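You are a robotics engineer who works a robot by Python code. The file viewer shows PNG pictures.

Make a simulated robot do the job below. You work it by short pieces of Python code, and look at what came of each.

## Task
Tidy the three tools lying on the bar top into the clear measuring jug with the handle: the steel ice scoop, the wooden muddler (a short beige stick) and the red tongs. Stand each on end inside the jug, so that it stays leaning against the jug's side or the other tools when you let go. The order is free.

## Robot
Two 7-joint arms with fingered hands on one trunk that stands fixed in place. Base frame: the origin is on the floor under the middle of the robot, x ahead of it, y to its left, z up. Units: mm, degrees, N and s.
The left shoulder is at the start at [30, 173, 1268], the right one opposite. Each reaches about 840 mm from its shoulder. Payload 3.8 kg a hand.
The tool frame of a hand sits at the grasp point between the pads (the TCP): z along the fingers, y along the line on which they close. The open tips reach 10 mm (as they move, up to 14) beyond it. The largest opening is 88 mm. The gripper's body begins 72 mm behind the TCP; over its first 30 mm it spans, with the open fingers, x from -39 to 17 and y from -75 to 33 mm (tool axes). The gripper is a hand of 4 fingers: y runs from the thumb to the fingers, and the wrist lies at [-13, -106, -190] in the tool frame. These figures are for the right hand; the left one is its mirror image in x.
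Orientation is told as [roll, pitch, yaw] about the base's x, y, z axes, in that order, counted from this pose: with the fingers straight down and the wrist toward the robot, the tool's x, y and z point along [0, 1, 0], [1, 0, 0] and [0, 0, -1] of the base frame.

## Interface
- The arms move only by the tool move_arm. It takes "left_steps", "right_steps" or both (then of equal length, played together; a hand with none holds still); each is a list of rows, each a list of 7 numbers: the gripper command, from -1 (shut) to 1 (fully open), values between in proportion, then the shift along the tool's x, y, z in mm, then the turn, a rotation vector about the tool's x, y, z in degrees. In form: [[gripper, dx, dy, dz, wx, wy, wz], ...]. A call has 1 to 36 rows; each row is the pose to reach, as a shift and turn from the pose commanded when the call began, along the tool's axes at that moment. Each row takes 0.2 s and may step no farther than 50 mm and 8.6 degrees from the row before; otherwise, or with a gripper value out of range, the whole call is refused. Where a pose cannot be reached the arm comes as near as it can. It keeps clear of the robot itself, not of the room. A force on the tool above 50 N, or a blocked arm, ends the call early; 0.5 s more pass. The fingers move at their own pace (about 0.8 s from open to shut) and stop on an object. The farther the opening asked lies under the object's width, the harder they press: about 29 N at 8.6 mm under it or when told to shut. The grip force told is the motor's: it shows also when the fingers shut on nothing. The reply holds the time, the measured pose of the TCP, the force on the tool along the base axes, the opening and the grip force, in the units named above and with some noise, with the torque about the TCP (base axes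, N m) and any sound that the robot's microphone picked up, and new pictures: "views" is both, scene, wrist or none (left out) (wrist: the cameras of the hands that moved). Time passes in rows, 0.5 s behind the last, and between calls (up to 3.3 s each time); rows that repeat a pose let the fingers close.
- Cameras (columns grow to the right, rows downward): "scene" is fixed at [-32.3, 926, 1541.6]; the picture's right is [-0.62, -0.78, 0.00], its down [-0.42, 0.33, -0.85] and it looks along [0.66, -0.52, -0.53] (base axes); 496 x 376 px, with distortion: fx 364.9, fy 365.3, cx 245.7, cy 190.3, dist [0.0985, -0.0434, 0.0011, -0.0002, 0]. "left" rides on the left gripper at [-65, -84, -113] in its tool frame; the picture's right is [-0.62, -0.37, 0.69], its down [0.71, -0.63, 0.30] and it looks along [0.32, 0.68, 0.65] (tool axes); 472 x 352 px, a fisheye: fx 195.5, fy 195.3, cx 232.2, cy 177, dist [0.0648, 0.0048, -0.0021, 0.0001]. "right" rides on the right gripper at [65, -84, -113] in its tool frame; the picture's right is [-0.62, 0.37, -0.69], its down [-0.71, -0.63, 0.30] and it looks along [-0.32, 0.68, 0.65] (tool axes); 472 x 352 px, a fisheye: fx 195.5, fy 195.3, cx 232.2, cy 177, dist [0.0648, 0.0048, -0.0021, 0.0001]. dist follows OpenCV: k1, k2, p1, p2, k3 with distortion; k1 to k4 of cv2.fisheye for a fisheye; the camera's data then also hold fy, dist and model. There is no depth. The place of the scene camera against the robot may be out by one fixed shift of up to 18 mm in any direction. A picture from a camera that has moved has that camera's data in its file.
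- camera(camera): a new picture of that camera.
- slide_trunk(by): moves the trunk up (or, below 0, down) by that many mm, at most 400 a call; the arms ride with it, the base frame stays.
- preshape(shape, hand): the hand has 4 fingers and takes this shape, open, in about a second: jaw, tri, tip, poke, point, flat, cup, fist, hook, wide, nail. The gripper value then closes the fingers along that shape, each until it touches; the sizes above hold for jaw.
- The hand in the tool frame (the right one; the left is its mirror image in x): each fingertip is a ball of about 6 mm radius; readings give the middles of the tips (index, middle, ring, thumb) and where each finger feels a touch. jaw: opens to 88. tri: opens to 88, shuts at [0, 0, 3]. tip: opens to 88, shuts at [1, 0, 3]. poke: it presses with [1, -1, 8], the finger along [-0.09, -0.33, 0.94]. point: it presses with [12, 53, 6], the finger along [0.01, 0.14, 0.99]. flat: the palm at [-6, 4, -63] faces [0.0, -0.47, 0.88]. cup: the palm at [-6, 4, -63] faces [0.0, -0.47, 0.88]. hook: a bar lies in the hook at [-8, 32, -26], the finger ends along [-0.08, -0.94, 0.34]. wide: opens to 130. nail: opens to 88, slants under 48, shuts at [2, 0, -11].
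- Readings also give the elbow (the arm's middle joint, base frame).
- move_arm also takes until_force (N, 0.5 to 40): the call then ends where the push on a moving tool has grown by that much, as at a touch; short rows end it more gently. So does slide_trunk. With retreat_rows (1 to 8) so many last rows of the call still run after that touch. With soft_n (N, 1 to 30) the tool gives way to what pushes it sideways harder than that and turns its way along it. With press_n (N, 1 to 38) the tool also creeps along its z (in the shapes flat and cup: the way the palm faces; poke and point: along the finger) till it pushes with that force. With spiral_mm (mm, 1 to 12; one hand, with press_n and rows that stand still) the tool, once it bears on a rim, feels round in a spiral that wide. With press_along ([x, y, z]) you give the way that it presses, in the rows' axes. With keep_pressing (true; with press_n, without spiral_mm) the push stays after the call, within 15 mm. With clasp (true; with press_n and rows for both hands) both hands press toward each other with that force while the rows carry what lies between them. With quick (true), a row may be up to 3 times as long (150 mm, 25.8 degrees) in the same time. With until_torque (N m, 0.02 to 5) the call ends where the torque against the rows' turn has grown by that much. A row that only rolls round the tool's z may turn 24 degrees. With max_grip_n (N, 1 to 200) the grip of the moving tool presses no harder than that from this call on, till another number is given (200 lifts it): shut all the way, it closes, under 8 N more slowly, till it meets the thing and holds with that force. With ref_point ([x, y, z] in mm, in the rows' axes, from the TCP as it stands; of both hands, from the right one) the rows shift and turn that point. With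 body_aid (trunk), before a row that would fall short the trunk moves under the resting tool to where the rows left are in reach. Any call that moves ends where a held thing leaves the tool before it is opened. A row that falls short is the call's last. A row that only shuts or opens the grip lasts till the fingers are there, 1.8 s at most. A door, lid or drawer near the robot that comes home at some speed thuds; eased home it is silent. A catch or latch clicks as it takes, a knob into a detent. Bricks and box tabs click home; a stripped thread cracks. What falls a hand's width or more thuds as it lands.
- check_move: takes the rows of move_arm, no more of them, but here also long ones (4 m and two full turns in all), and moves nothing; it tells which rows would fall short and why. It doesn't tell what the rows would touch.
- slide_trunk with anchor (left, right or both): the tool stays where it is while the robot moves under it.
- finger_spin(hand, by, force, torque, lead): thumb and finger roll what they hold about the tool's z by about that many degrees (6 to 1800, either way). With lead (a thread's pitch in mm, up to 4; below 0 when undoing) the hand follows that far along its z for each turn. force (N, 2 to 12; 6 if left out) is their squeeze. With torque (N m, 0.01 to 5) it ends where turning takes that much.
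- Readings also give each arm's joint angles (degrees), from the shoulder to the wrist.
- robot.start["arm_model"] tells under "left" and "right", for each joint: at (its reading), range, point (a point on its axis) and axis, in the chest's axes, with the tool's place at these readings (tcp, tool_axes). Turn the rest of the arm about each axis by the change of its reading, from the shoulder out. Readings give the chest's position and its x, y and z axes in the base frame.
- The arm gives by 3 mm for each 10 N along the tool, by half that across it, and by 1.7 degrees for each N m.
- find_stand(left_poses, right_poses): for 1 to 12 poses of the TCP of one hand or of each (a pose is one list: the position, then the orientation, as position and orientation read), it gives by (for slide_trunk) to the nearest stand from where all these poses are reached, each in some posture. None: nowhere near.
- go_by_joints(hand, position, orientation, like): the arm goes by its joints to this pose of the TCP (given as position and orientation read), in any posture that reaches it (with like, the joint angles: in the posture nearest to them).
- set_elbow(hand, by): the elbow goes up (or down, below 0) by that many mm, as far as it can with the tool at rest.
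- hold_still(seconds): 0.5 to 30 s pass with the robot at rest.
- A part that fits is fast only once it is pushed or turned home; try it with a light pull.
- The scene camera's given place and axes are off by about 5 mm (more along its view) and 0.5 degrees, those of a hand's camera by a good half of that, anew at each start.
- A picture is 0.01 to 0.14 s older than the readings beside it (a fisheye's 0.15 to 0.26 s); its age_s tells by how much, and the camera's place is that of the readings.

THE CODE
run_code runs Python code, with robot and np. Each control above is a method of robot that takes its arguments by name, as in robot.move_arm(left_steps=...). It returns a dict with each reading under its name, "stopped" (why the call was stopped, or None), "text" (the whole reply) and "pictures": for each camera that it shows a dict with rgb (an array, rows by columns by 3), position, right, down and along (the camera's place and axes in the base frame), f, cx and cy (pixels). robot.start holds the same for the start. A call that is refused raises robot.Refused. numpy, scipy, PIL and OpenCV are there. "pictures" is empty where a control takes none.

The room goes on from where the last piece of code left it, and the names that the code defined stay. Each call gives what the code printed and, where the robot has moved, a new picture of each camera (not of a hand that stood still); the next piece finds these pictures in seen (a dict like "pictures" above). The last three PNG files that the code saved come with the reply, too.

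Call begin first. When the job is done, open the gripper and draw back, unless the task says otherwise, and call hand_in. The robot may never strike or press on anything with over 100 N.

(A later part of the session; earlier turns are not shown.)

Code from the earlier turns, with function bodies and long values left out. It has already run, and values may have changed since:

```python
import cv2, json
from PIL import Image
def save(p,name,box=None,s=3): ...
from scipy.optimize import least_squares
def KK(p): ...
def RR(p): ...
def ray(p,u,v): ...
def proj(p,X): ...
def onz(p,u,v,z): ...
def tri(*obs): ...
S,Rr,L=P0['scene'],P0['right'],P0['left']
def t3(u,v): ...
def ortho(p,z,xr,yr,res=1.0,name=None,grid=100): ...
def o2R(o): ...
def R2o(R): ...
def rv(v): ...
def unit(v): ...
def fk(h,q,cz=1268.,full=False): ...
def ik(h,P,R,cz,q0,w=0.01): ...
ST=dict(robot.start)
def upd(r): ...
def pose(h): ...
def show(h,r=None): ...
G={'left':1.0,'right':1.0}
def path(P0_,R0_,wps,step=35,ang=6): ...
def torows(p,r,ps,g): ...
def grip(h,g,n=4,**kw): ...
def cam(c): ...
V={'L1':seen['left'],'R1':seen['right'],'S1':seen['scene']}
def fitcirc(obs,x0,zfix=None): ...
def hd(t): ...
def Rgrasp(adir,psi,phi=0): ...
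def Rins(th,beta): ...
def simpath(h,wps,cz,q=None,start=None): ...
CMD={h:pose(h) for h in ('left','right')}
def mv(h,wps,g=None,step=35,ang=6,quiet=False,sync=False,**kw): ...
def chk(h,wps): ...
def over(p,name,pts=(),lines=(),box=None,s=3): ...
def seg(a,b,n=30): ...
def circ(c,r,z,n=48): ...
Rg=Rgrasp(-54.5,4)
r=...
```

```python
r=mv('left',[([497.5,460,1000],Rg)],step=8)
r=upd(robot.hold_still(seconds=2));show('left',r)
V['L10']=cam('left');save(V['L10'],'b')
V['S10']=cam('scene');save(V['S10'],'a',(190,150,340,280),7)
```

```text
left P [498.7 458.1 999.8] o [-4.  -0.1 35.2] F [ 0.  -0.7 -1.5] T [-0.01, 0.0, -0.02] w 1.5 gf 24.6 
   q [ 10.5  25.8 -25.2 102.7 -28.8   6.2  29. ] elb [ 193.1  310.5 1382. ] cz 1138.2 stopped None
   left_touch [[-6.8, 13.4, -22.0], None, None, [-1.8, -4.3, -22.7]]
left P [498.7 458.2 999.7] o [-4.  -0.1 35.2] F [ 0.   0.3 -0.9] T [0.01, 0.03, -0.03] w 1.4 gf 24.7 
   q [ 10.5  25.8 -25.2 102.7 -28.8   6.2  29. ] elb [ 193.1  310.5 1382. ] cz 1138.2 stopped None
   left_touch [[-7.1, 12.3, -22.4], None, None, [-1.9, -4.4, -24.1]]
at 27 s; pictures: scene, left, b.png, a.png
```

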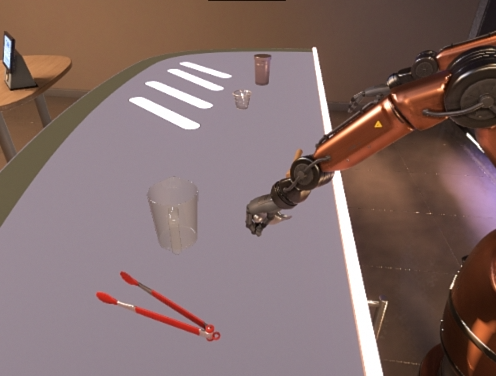

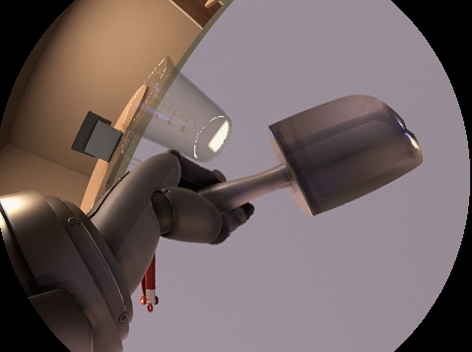

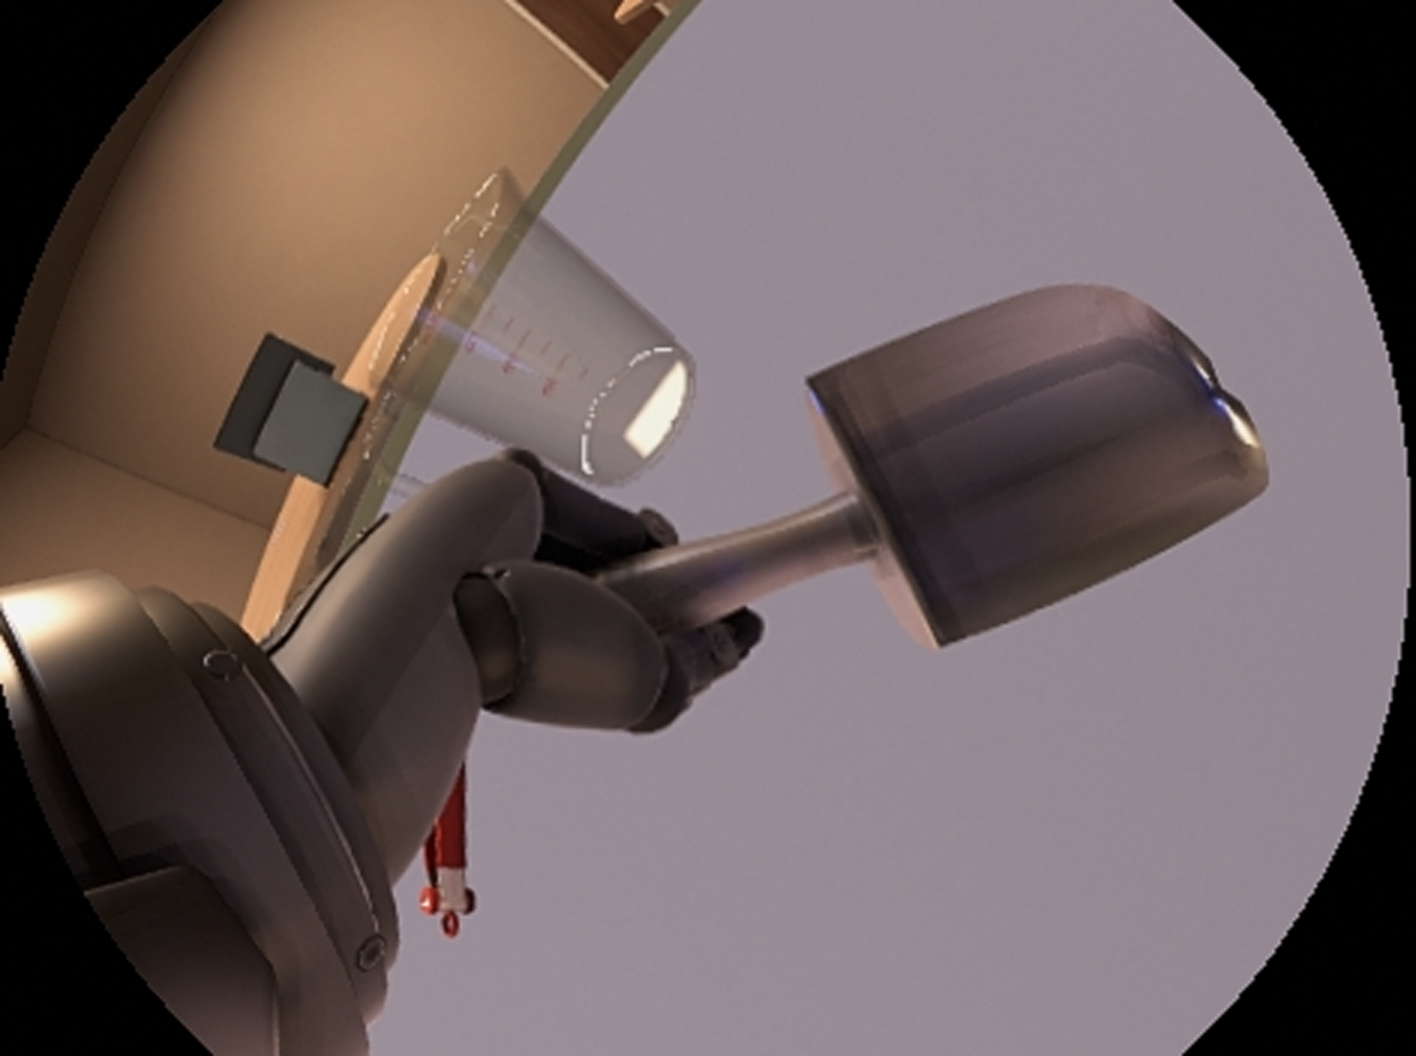

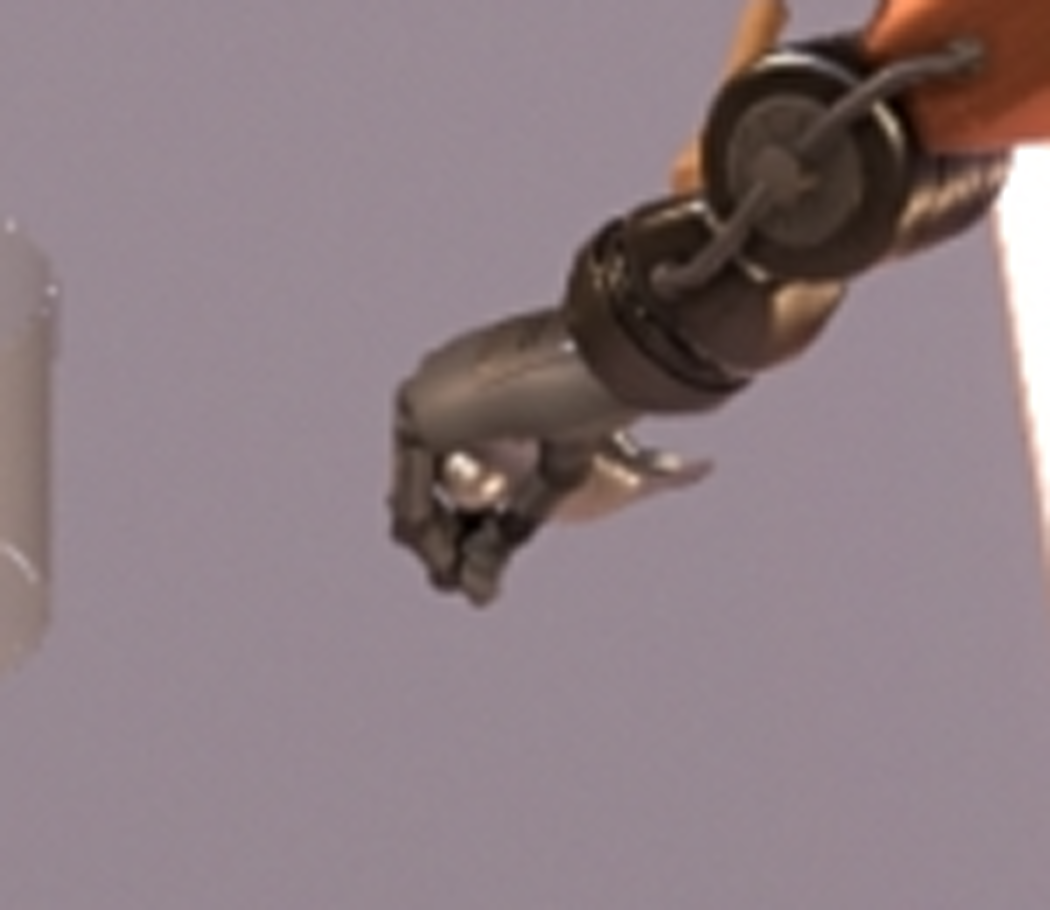

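```python
r=mv('left',[([497.5,460,943],Rg)],step=4,until_force=4)
save(cam('left'),'a')
for g in (-0.85,-0.75,-0.6,-0.4):
    r=grip('left',g,2)
save(cam('left'),'b')
r=grip('left',0.25,3)
V['L11']=cam('left');save(V['L11'],'c')
```

```text
left P [498.2 459.8 944.3] o [-4.  -0.1 35.2] F [-0.4 -0.9 -0.6] T [-0.02, -0.02, -0.05] w 0.2 gf 25.3 
   q [ 11.5  33.3 -27.8 103.4 -27.5  -2.4  29.8] elb [ 225.7  313.6 1355.4] cz 1138.2 stopped None
   left_touch [[-5.8, 14.0, -31.5], None, [23.7, 18.2, -38.9], [-1.6, -5.4, -25.8]]
left P [498.4 459.7 944.2] o [-4.  -0.1 35.2] F [ 0.1  0.8 -0.4] T [0.04, 0.01, -0.01] w 5.6 gf 0.1 
   q [ 11.4  33.3 -27.9 103.4 -27.5  -2.4  29.8] elb [ 226.3  311.1 1357.3] cz 1138.2 stopped None
   left_touch [[-5.9, 14.1, -23.8], None, None, [-0.3, -3.4, -20.8]]
left P [498.4 459.7 944.3] o [-4.  -0.1 35.2] F [-1.1  0.1 -0.7] T [-0.04, -0.02, -0.03] w 10.1 gf 0.1 
   q [ 11.4  33.3 -27.9 103.4 -27.5  -2.5  29.8] elb [ 227.7  311.1 1356.1] cz 1138.2 stopped None
   left_touch [[-6.0, 12.4, -15.3], None, [25.2, 14.0, -16.9], [0.1, -6.3, -13.6]]
left P [498.4 459.7 944.6] o [-4.  -0.1 35.2] F [ 0.7 -0.6 -0.3] T [0.04, -0.01, -0.01] w 19.3 gf 0.0 
   q [ 11.4  33.3 -27.9 103.4 -27.5  -2.4  29.8] elb [ 227.7  311.1 1356.1] cz 1138.2 stopped None
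left P [498.4 459.7 944.5] o [-4.  -0.1 35.2] F [-0.6 -0.1  0.4] T [-0.01, -0.03, 0.0] w 28.1 gf 0.1 
   q [ 11.4  33.3 -27.9 103.4 -27.5  -2.4  29.8] elb [ 227.7  311.1 1356.1] cz 1138.2 stopped None
left P [498.4 459.7 944.5] o [-4.  -0.1 35.2] F [ 0.   0.1 -0.7] T [-0.02, -0.02, -0.01] w 52.7 gf 0.1 
   q [ 11.4  33.3 -27.9 103.4 -27.5  -2.4  29.8] elb [ 227.7  311.1 1356.1] cz 1138.2 stopped None
at 36 s; pictures: scene, left, a.png, b.png, c.png
```

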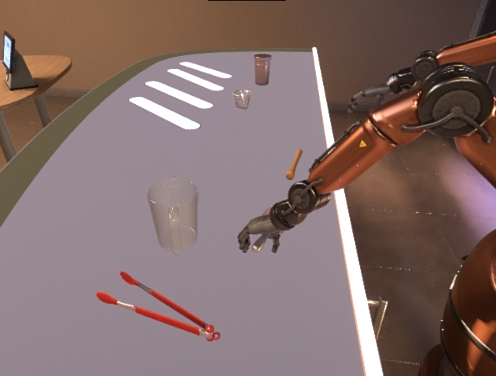

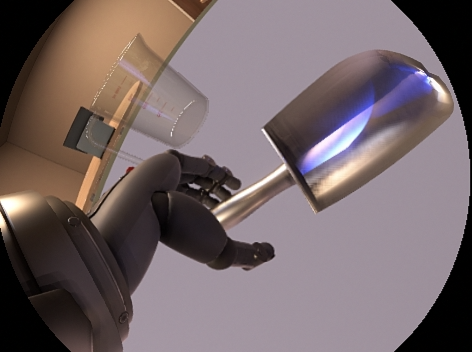

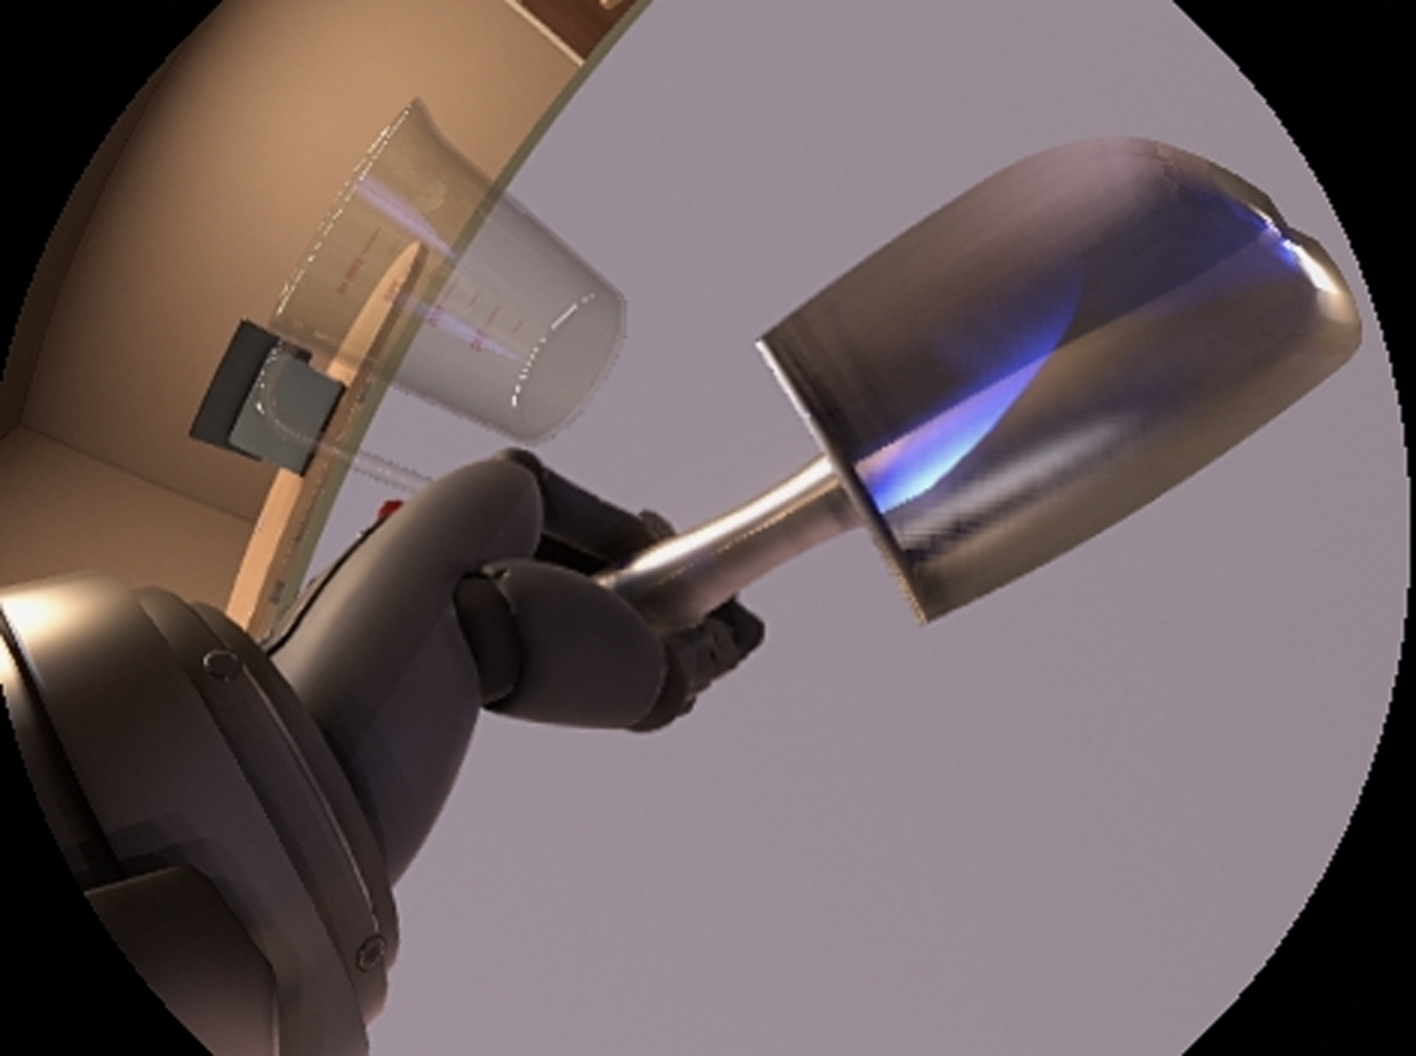

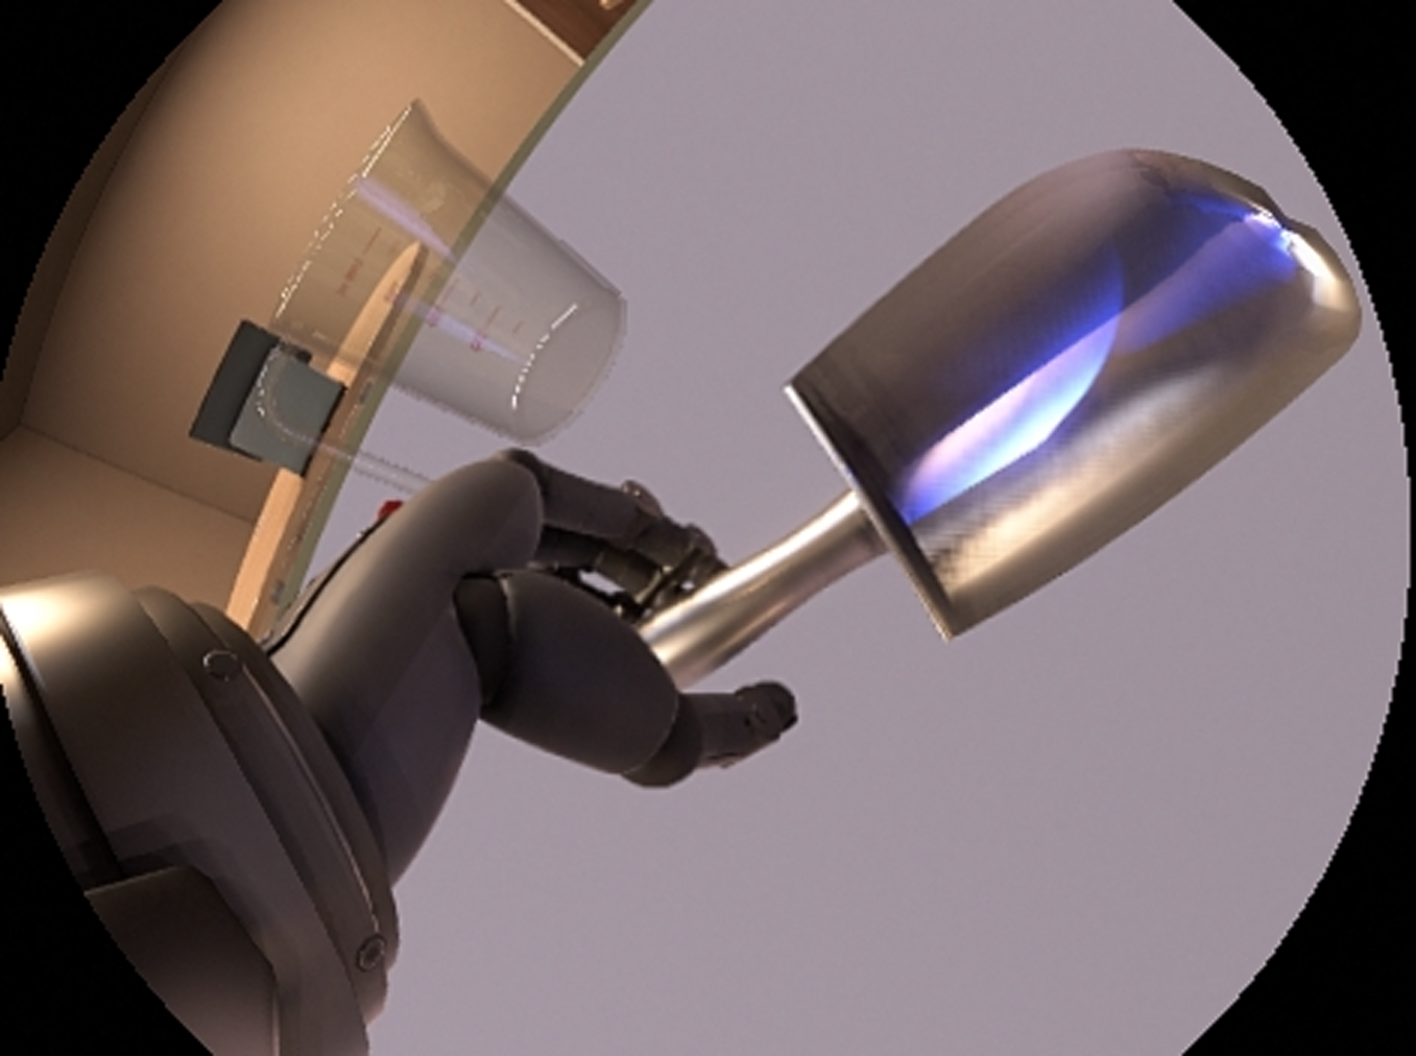

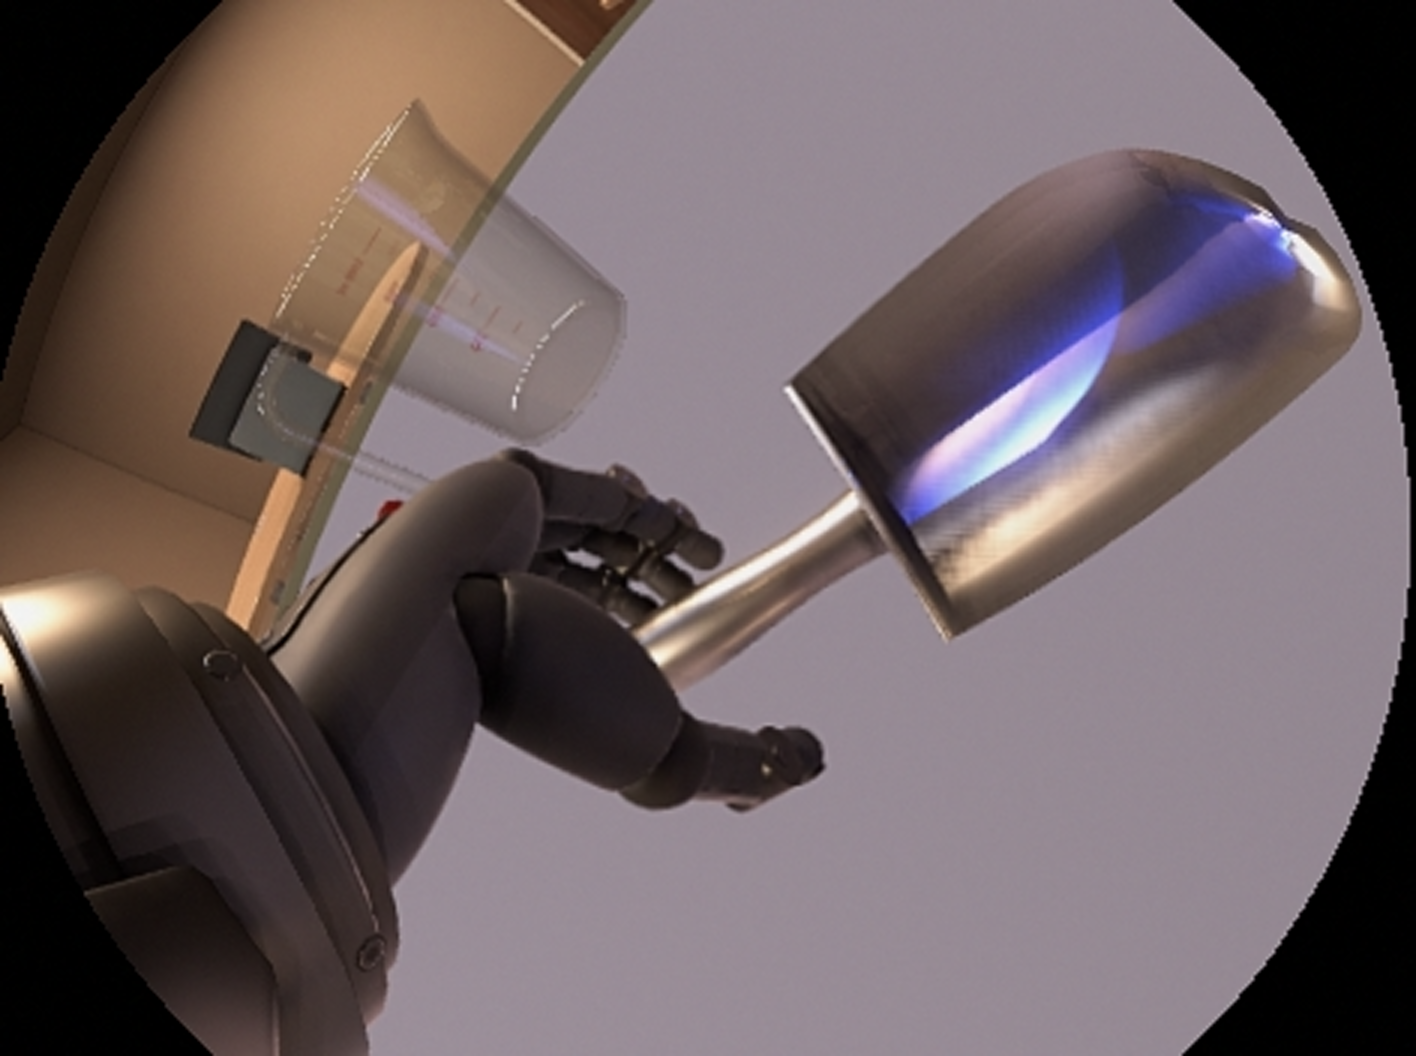

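```python
mv('left',[([497.5,460,1020],Rg)],quiet=True);V['L12']=cam('left')
mv('left',[([430,560,1020],o2R([0,0,30])),([430,560,950],o2R([0,0,30]))]);V['L13']=cam('left')
mv('left',[([430,560,1020],o2R([0,0,30])),([440,440,1020],o2R([0,0,30])),([430,425,960],o2R([0,0,30]))]);V['L14']=cam('left')
save(V['L12'],'a');save(V['L13'],'b');save(V['L14'],'c')
```

```text
left P [430.9 560.4 950.7] o [-0.1  0.  29.8] F [-0.1 -0.2  0.6] T [-0.01, 0.03, -0.02] w 52.8 gf 0.1 
   q [ 50.   27.8   4.   98.8 -18.7   4.1  -5.5] elb [ 148.4  396.2 1343.2] cz 1138.2 stopped None
left P [429.8 425.1 962. ] o [-0.1  0.  29.9] F [-0.2  0.1  0.2] T [0.0, -0.01, -0.01] w 52.8 gf 0.0 
   q [ -8.8  27.8 -50.1 121.1 -38.2 -11.5  36.4] elb [ 202.   270.4 1393.5] cz 1138.4 stopped None
at 41 s; pictures: scene, left, a.png, b.png, c.png
```

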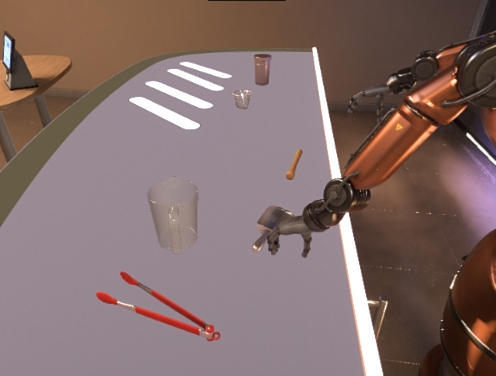

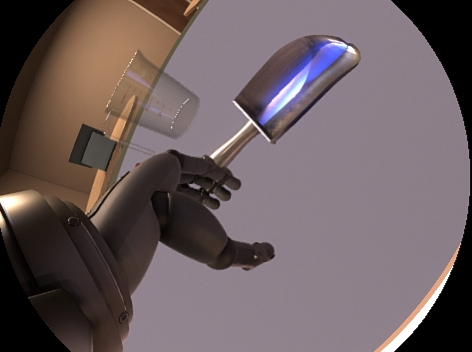

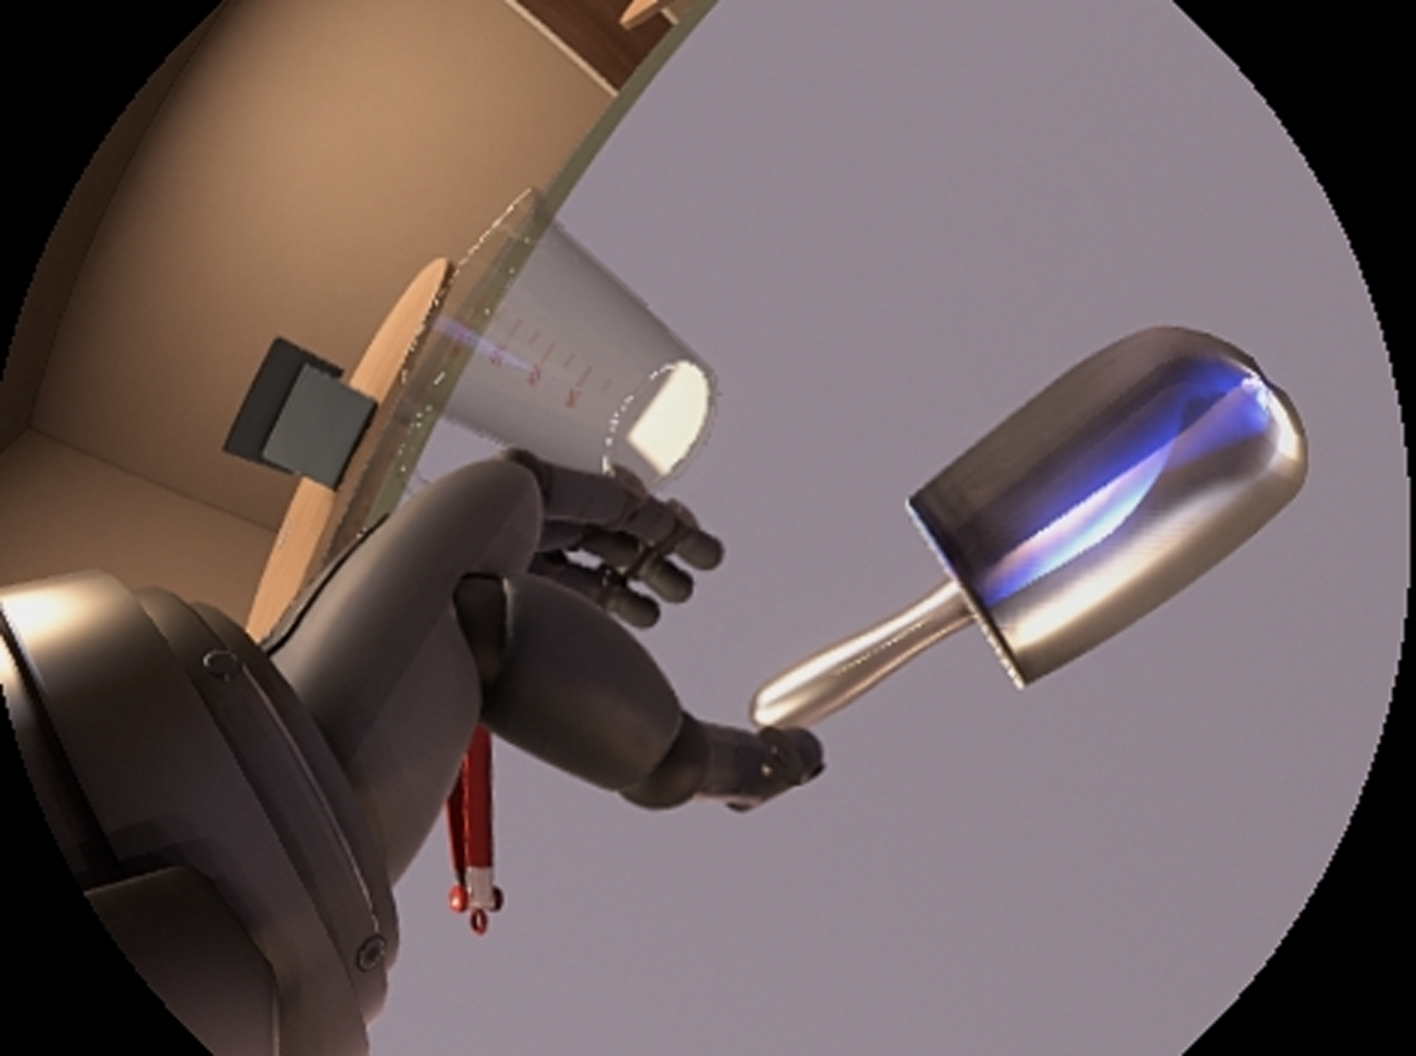

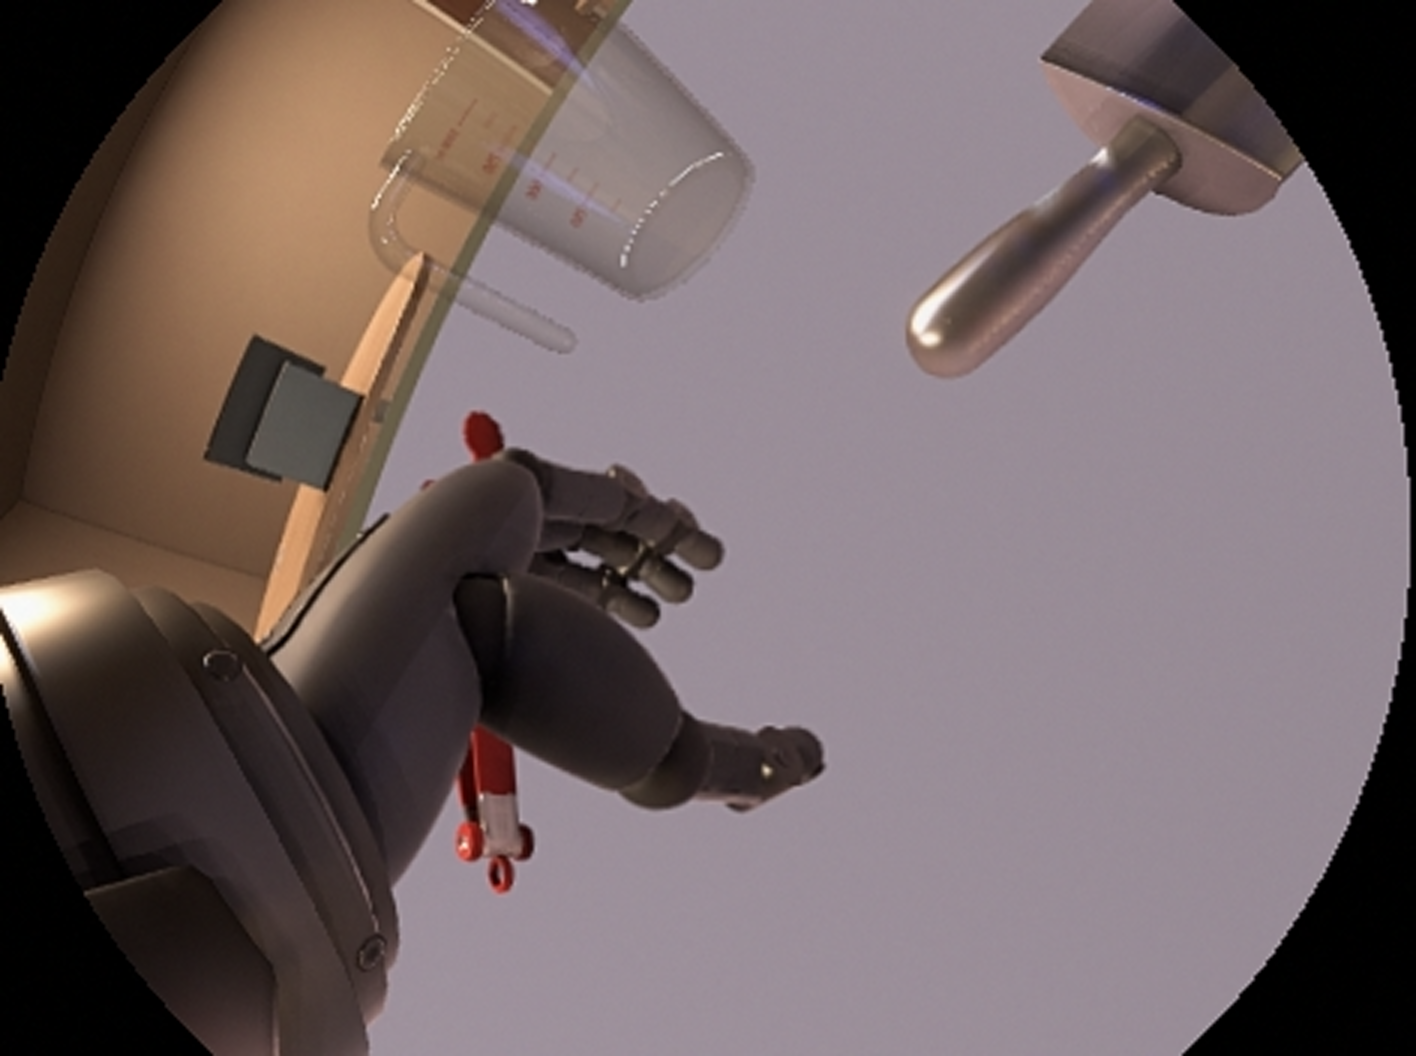

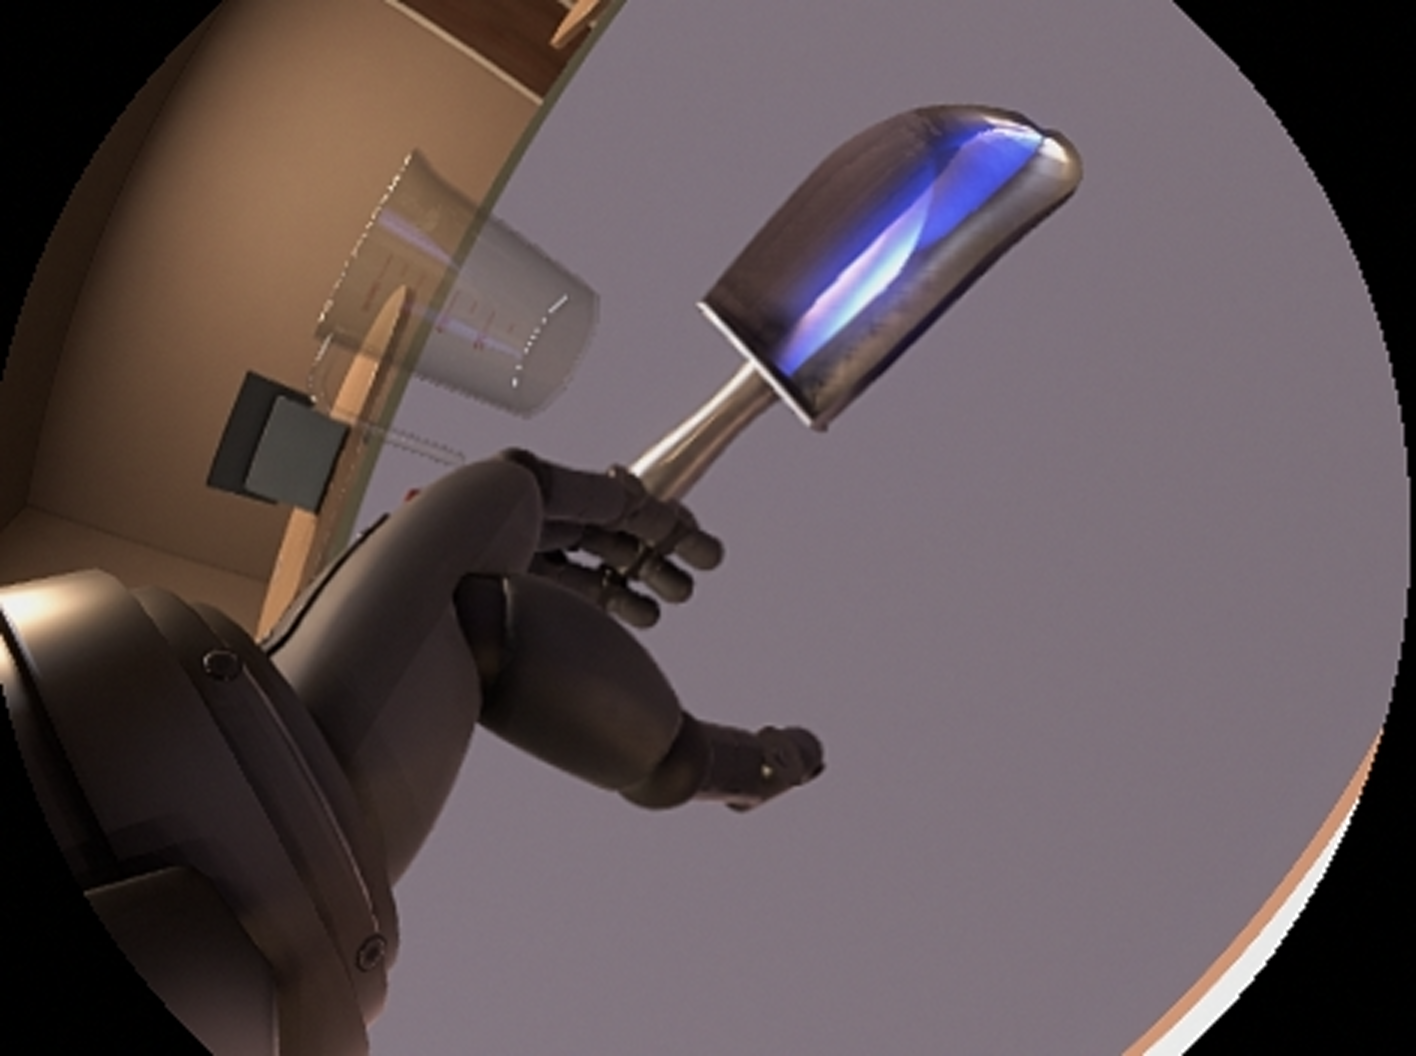

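```python
V['L0']=L
OBS={'fc':{'L11':(783,385),'L12':(907,501),'L13':(1043,58),'L14':(698,303)},
'nc':{'L11':(949,641),'L12':(1021,688),'L14':(817,426)},
'notch':{'L11':(1283,220),'L12':(1263,372),'L14':(1045,130)},
'ball':{'L12':(778,704),'L13':(948,335)},
'neck':{'L11':(871,521),'L12':(963,598),'L13':(1151,148),'L14':(768,382)},
'ofc':{'L3':(1145,292),'L4':(1054,8),'L6':(876,508),'L7':(823,467),'L8':(786,422)},
'spout':{'L2':(1212,160),'L3':(775,43),'L6':(540,168),'L7':(486,127),'L8':(431,105),'L10':(499,169),'L11':(414,99),'L12':(531,188),'L14':(413,150)},
'ring':{'L2':(891,839),'L4':(489,769),'L6':(423,922),'L10':(450,924),'L12':(478,922),'L13':(501,875),'L0':(765,834)},
'htip':{'L2':(1086,514),'L3':(788,380),'L4':(606,245),'L13':(576,348),'L14':(465,459)},
'tR':{'L2':(933,449),'L3':(661,407),'L4':(506,322),'L13':(474,412)},
'tL':{'L2':(858,472),'L3':(608,460),'L4':(456,390)},
'knob':{'L2':(882,818),'L6':(399,895),'L10':(427,901),'L12':(456,900),'L13':(467,843)}}
CT=np.array([-65,-84,-113.]);CR=np.array([[-0.6196,-0.3691,0.6927],[0.7145,-0.6307,0.303],[0.325,0.6826,0.6545]]).T
FT=[((684,518),(-4.3,49.3,2.3)),((660,551),(9.3,50,2.8)),((626,576),(23,50,-.5)),((706,551),(-5,32.6,2.6)),((677,587),(9.5,32.6,3.5)),((643,611),(22.5,32.8,-.3)),((801,752),(0,-32,4))]
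def fixc(p,x):
    q=dict(p);R=RR(p);q['position']=np.array(p['position'])+R@x[:3];R=R@rv(x[3:6]);q['right'],q['down'],q['along']=R.T;return q
tc=dict(L);tc['position']=CT;tc['right'],tc['down'],tc['along']=CR.T
names=list(OBS);X0=np.concatenate([tri(*[(V[k],*t3(*uv)) for k,uv in OBS[n].items()])[0] for n in names])
def f(x):
    out=[x[:3]/2.5,x[3:6]/0.35]
    for i,n in enumerate(names):
        for k,uv in OBS[n].items(): out.append((proj(fixc(V[k],x),x[6+3*i:9+3*i])[0]-t3(*uv))/1.2)
    for uv,X in FT: out.append((proj(fixc(tc,x),X)[0]-t3(*uv))/1.0)
    return np.concatenate(out)
x0=np.r_[np.zeros(6),X0];s=least_squares(f,x0,loss='soft_l1');CX=s.x[:6]
print(np.round(CX,2).tolist(),np.std(f(x0)),np.std(s.fun))
for i,n in enumerate(names): print(n,X0[3*i:3*i+3],s.x[6+3*i:9+3*i])
print(s.fun[-14:],f(x0)[-14:])
```

```text
[-3.59, -2.51, 1.44, -0.21, 0.31, -0.23] 1.1235323285344205 0.7327345555294074
fc [551.4 427.4 966.4] [553.7 429.6 967.9]
nc [490.  398.6 948.1] [491.8 400.1 950.6]
notch [588.4 294.5 925.5] [590.9 296.8 927.7]
ball [488.8 484.5 953. ] [491.  486.1 954.3]
neck [521.  416.1 945.5] [523.1 417.9 948. ]
ofc [556.9 440.3 953.7] [559.3 442.8 956.1]
spout [ 725.4  560.2 1073.5] [ 731.1  566.5 1073.9]
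ring [356.6 689.9 941.3] [357.9 691.1 941.7]
htip [580.7 636.9 958.7] [582.4 639.6 959.3]
tR [616.3 763.3 950. ] [617.9 766.3 950.1]
tL [591.8 826.1 948.3] [592.8 828.7 948.3]
knob [368.9 696.  954.4] [370.4 697.7 954.3]
[-0.1  0.5 -0.6 -0.8  0.  -0.3 -0.   0.7  0.4  0.   0.2  0.3 -0.2 -1. ] [-2.8 -1.4 -3.  -2.6 -2.3 -2.2 -3.  -1.5 -2.3 -2.1 -2.3 -1.8 -4.1 -4.2]
at 41 s; pictures: none, as the robot has not moved
```

```python
for k in list(V):
    if k[0]=='L': V[k]=fixc(V[k],CX)
def cam(c):
    p=robot.camera(camera=c)['pictures'][c]
    return fixc(p,CX) if c=='left' else p
def servo(h,P,R,n=2,tol=0.7):
    # small corrections so that the measured pose meets the aim
    for i in range(n):
        e=np.array(P,float)-pose(h)[0]
        if np.linalg.norm(e)<tol: break
        mv(h,[(CMD[h][0]+e,CMD[h][1])],quiet=True)
    show(h)
Rg=Rgrasp(-64.8,0.5)
PG=np.array([502.5,461.6,955.0])
mv('left',[([430,425,1010],o2R([0,0,30])),(PG+[0,0,55],Rg),(PG+[0,0,22],Rg)],quiet=True)
r=mv('left',[(PG,Rg)],step=4,until_force=4)
servo('left',PG,Rg)
grip('left',-0.35,2)
r=grip('left',-1,4,max_grip_n=5);print(ST['left_fingertips'])
V['L15']=cam('left');save(V['L15'],'a')
```

```text
left P [503.3 460.2 955.2] o [-0.5  0.  24.9] F [-0.6  0.4 -0.6] T [0.02, 0.0, -0.01] w 52.8 gf 0.1 
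   q [ 21.7  30.7 -14.4 100.8 -37.    2.3  24.1] elb [ 207.5  338.5 1355.5] cz 1138.4 stopped None
left P [501.5 461.6 955.1] o [-0.5  0.  24.9] F [ 0.2  0.1 -0.1] T [0.01, 0.0, -0.01] w 52.8 gf 0.0 
   q [ 22.3  30.5 -14.  100.7 -37.1   2.5  23.9] elb [ 205.   336.1 1354.3] cz 1138.4 stopped None
left P [501.6 461.6 955.1] o [-0.5  0.  24.9] F [-0.4 -0.1  0.3] T [-0.03, -0.01, 0.01] w 30.4 gf 0.2 
   q [ 22.3  30.5 -14.  100.7 -37.1   2.4  23.8] elb [ 205.   336.1 1354.3] cz 1138.4 stopped None
left P [501.5 461.5 954.8] o [-0.5  0.  24.8] F [ 0.  -0.5 -0.6] T [-0.02, 0.01, -0.01] w 16.4 gf 4.5 
   q [ 22.3  30.5 -13.9 100.7 -37.1   2.5  23.8] elb [ 205.   336.1 1354.3] cz 1138.4 stopped None
   left_touch [[-5.5, 10.1, 1.5], [8.6, 9.0, 1.3], [23.1, 9.7, -1.6], [-0.3, -11.2, 0.9]]
[[-5.4, 13.7, 3.1], [10.0, 14.7, 3.1], [23.3, 14.7, 0.2], [0.0, -15.3, 1.1]]
at 49 s; pictures: scene, left, a.png
```

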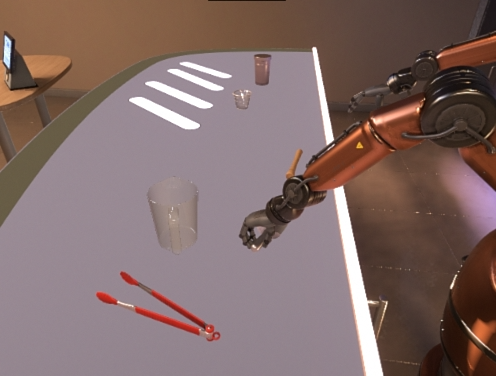

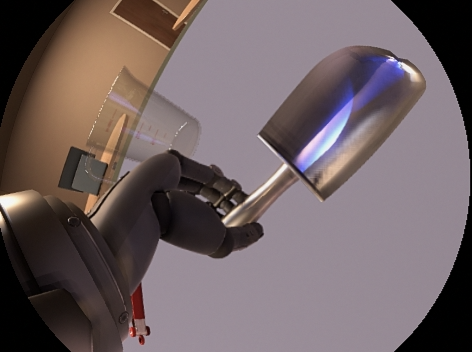

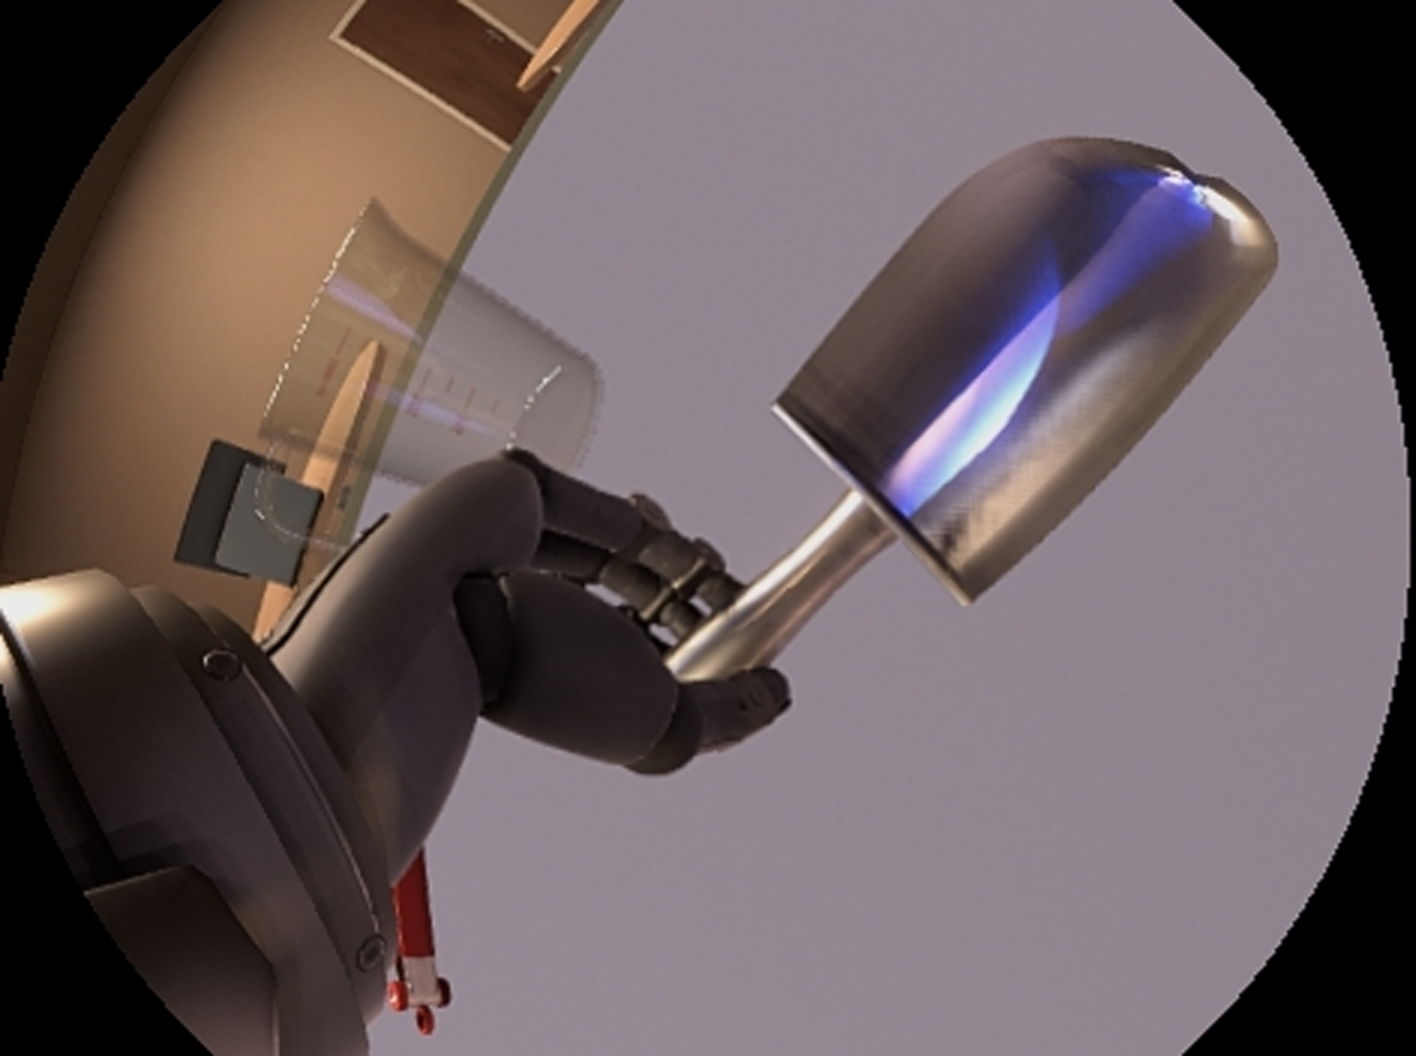

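```python
def feel(h='left',n=5):
    T=[];C=[];W=[];F=[]
    for i in range(n):
        r=upd(robot.hold_still(seconds=0.5));T.append(r[h+'_fingertips']);W.append(r[h+'_grip_width']);F.append(r[h+'_contact_force'])
        C.append([c if c is not None else [np.nan]*3 for c in r.get(h+'_touch',[None]*4)])
    T=np.mean(T,0);C=np.array(C,float)
    import warnings
    with warnings.catch_warnings():
        warnings.simplefilter('ignore');Cm=np.nanmean(C,0)
    for i,nm in enumerate(['index','middle','ring','thumb']): print(nm,T[i],Cm[i],'d',Cm[i]-T[i],int((~np.isnan(C[:,i,0])).sum()))
    print('w',W,'gf',r[h+'_grip_force'],'F',np.round(np.mean(F,0),2).tolist())
feel()
```

```text
index [-5.4 13.7  3.1] [-4.9  9.4  2.3] d [ 0.5 -4.3 -0.8] 5
middle [10.  14.7  3.1] [9. 9. 2.] d [-1.  -5.7 -1.1] 5
ring [23.3 14.7  0.2] [23.2  9.2 -1.7] d [-0.1 -5.5 -1.9] 5
thumb [ -0.2 -15.7   3. ] [  0.6 -11.2   1.6] d [ 0.7  4.5 -1.5] 5
w [16.7, 15.3, 13.6, 13.6, 13.6] gf 5.2 F [0.3, -0.14, -0.14]
at 51 s; pictures: scene
```

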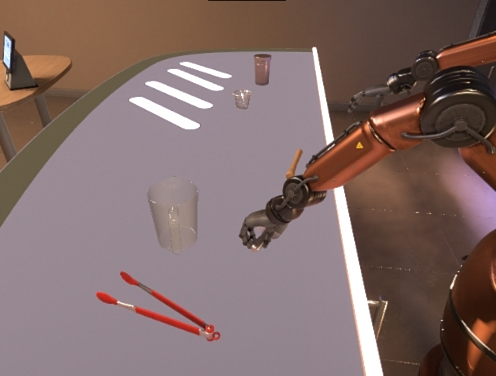

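```python
grip('left',-0.35,3)
Rg=Rgrasp(-64.8,-1.5);PG=np.array([502.0,461.3,957.8])
mv('left',[(CMD['left'][0]+[0,0,2.8],Rg)],quiet=True);servo('left',PG,Rg)
r=grip('left',-1,4,max_grip_n=5)
feel()
```

```text
left P [501.6 461.6 955.1] o [-0.5  0.  24.9] F [0.6 0.6 0.6] T [-0.02, -0.01, 0.0] w 25.8 gf 0.1 
   q [ 22.3  30.5 -14.  100.7 -37.1   2.4  23.8] elb [ 205.   336.1 1354.3] cz 1138.4 stopped None
left P [503.  461.9 959.8] o [ 1.3 -0.1 24.9] F [ 0.4  0.7 -0.7] T [-0.01, -0.02, 0.01] w 25.8 gf 0.0 
   q [ 17.1  30.7 -19.5 101.2 -37.    2.   24.9] elb [ 211.5  327.3 1358.4] cz 1138.4 stopped None
left P [503.  462.  959.9] o [ 1.3 -0.1 24.9] F [0.4 0.5 0.8] T [0.0, -0.01, 0.02] w 15.6 gf 4.7 
   q [ 17.1  30.6 -19.5 101.2 -37.    2.   24.9] elb [ 211.5  327.3 1358.4] cz 1138.4 stopped None
   left_touch [[-4.9, 10.4, 3.9], [9.6, 10.2, 3.3], [23.2, 8.5, 0.8], [0.2, -11.1, 2.6]]
index [-5.2 14.   3.6] [-5.  10.3  3.9] d [ 0.2 -3.7  0.3] 5
middle [ 9.4 14.1  3.2] [ 8.8 10.2  4. ] d [-0.6 -3.9  0.8] 5
ring [22.3 12.1  1.1] [22.3  8.   0.9] d [ 0.  -4.1 -0.2] 5
thumb [ -0.1 -16.9   3.3] [  0.5 -10.9   2.7] d [ 0.6  6.  -0.6] 5
w [15.6, 14.7, 15.4, 17.1, 17.1] gf 5.0 F [0.16, 0.02, 0.18]
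at 59 s; pictures: scene, left
```

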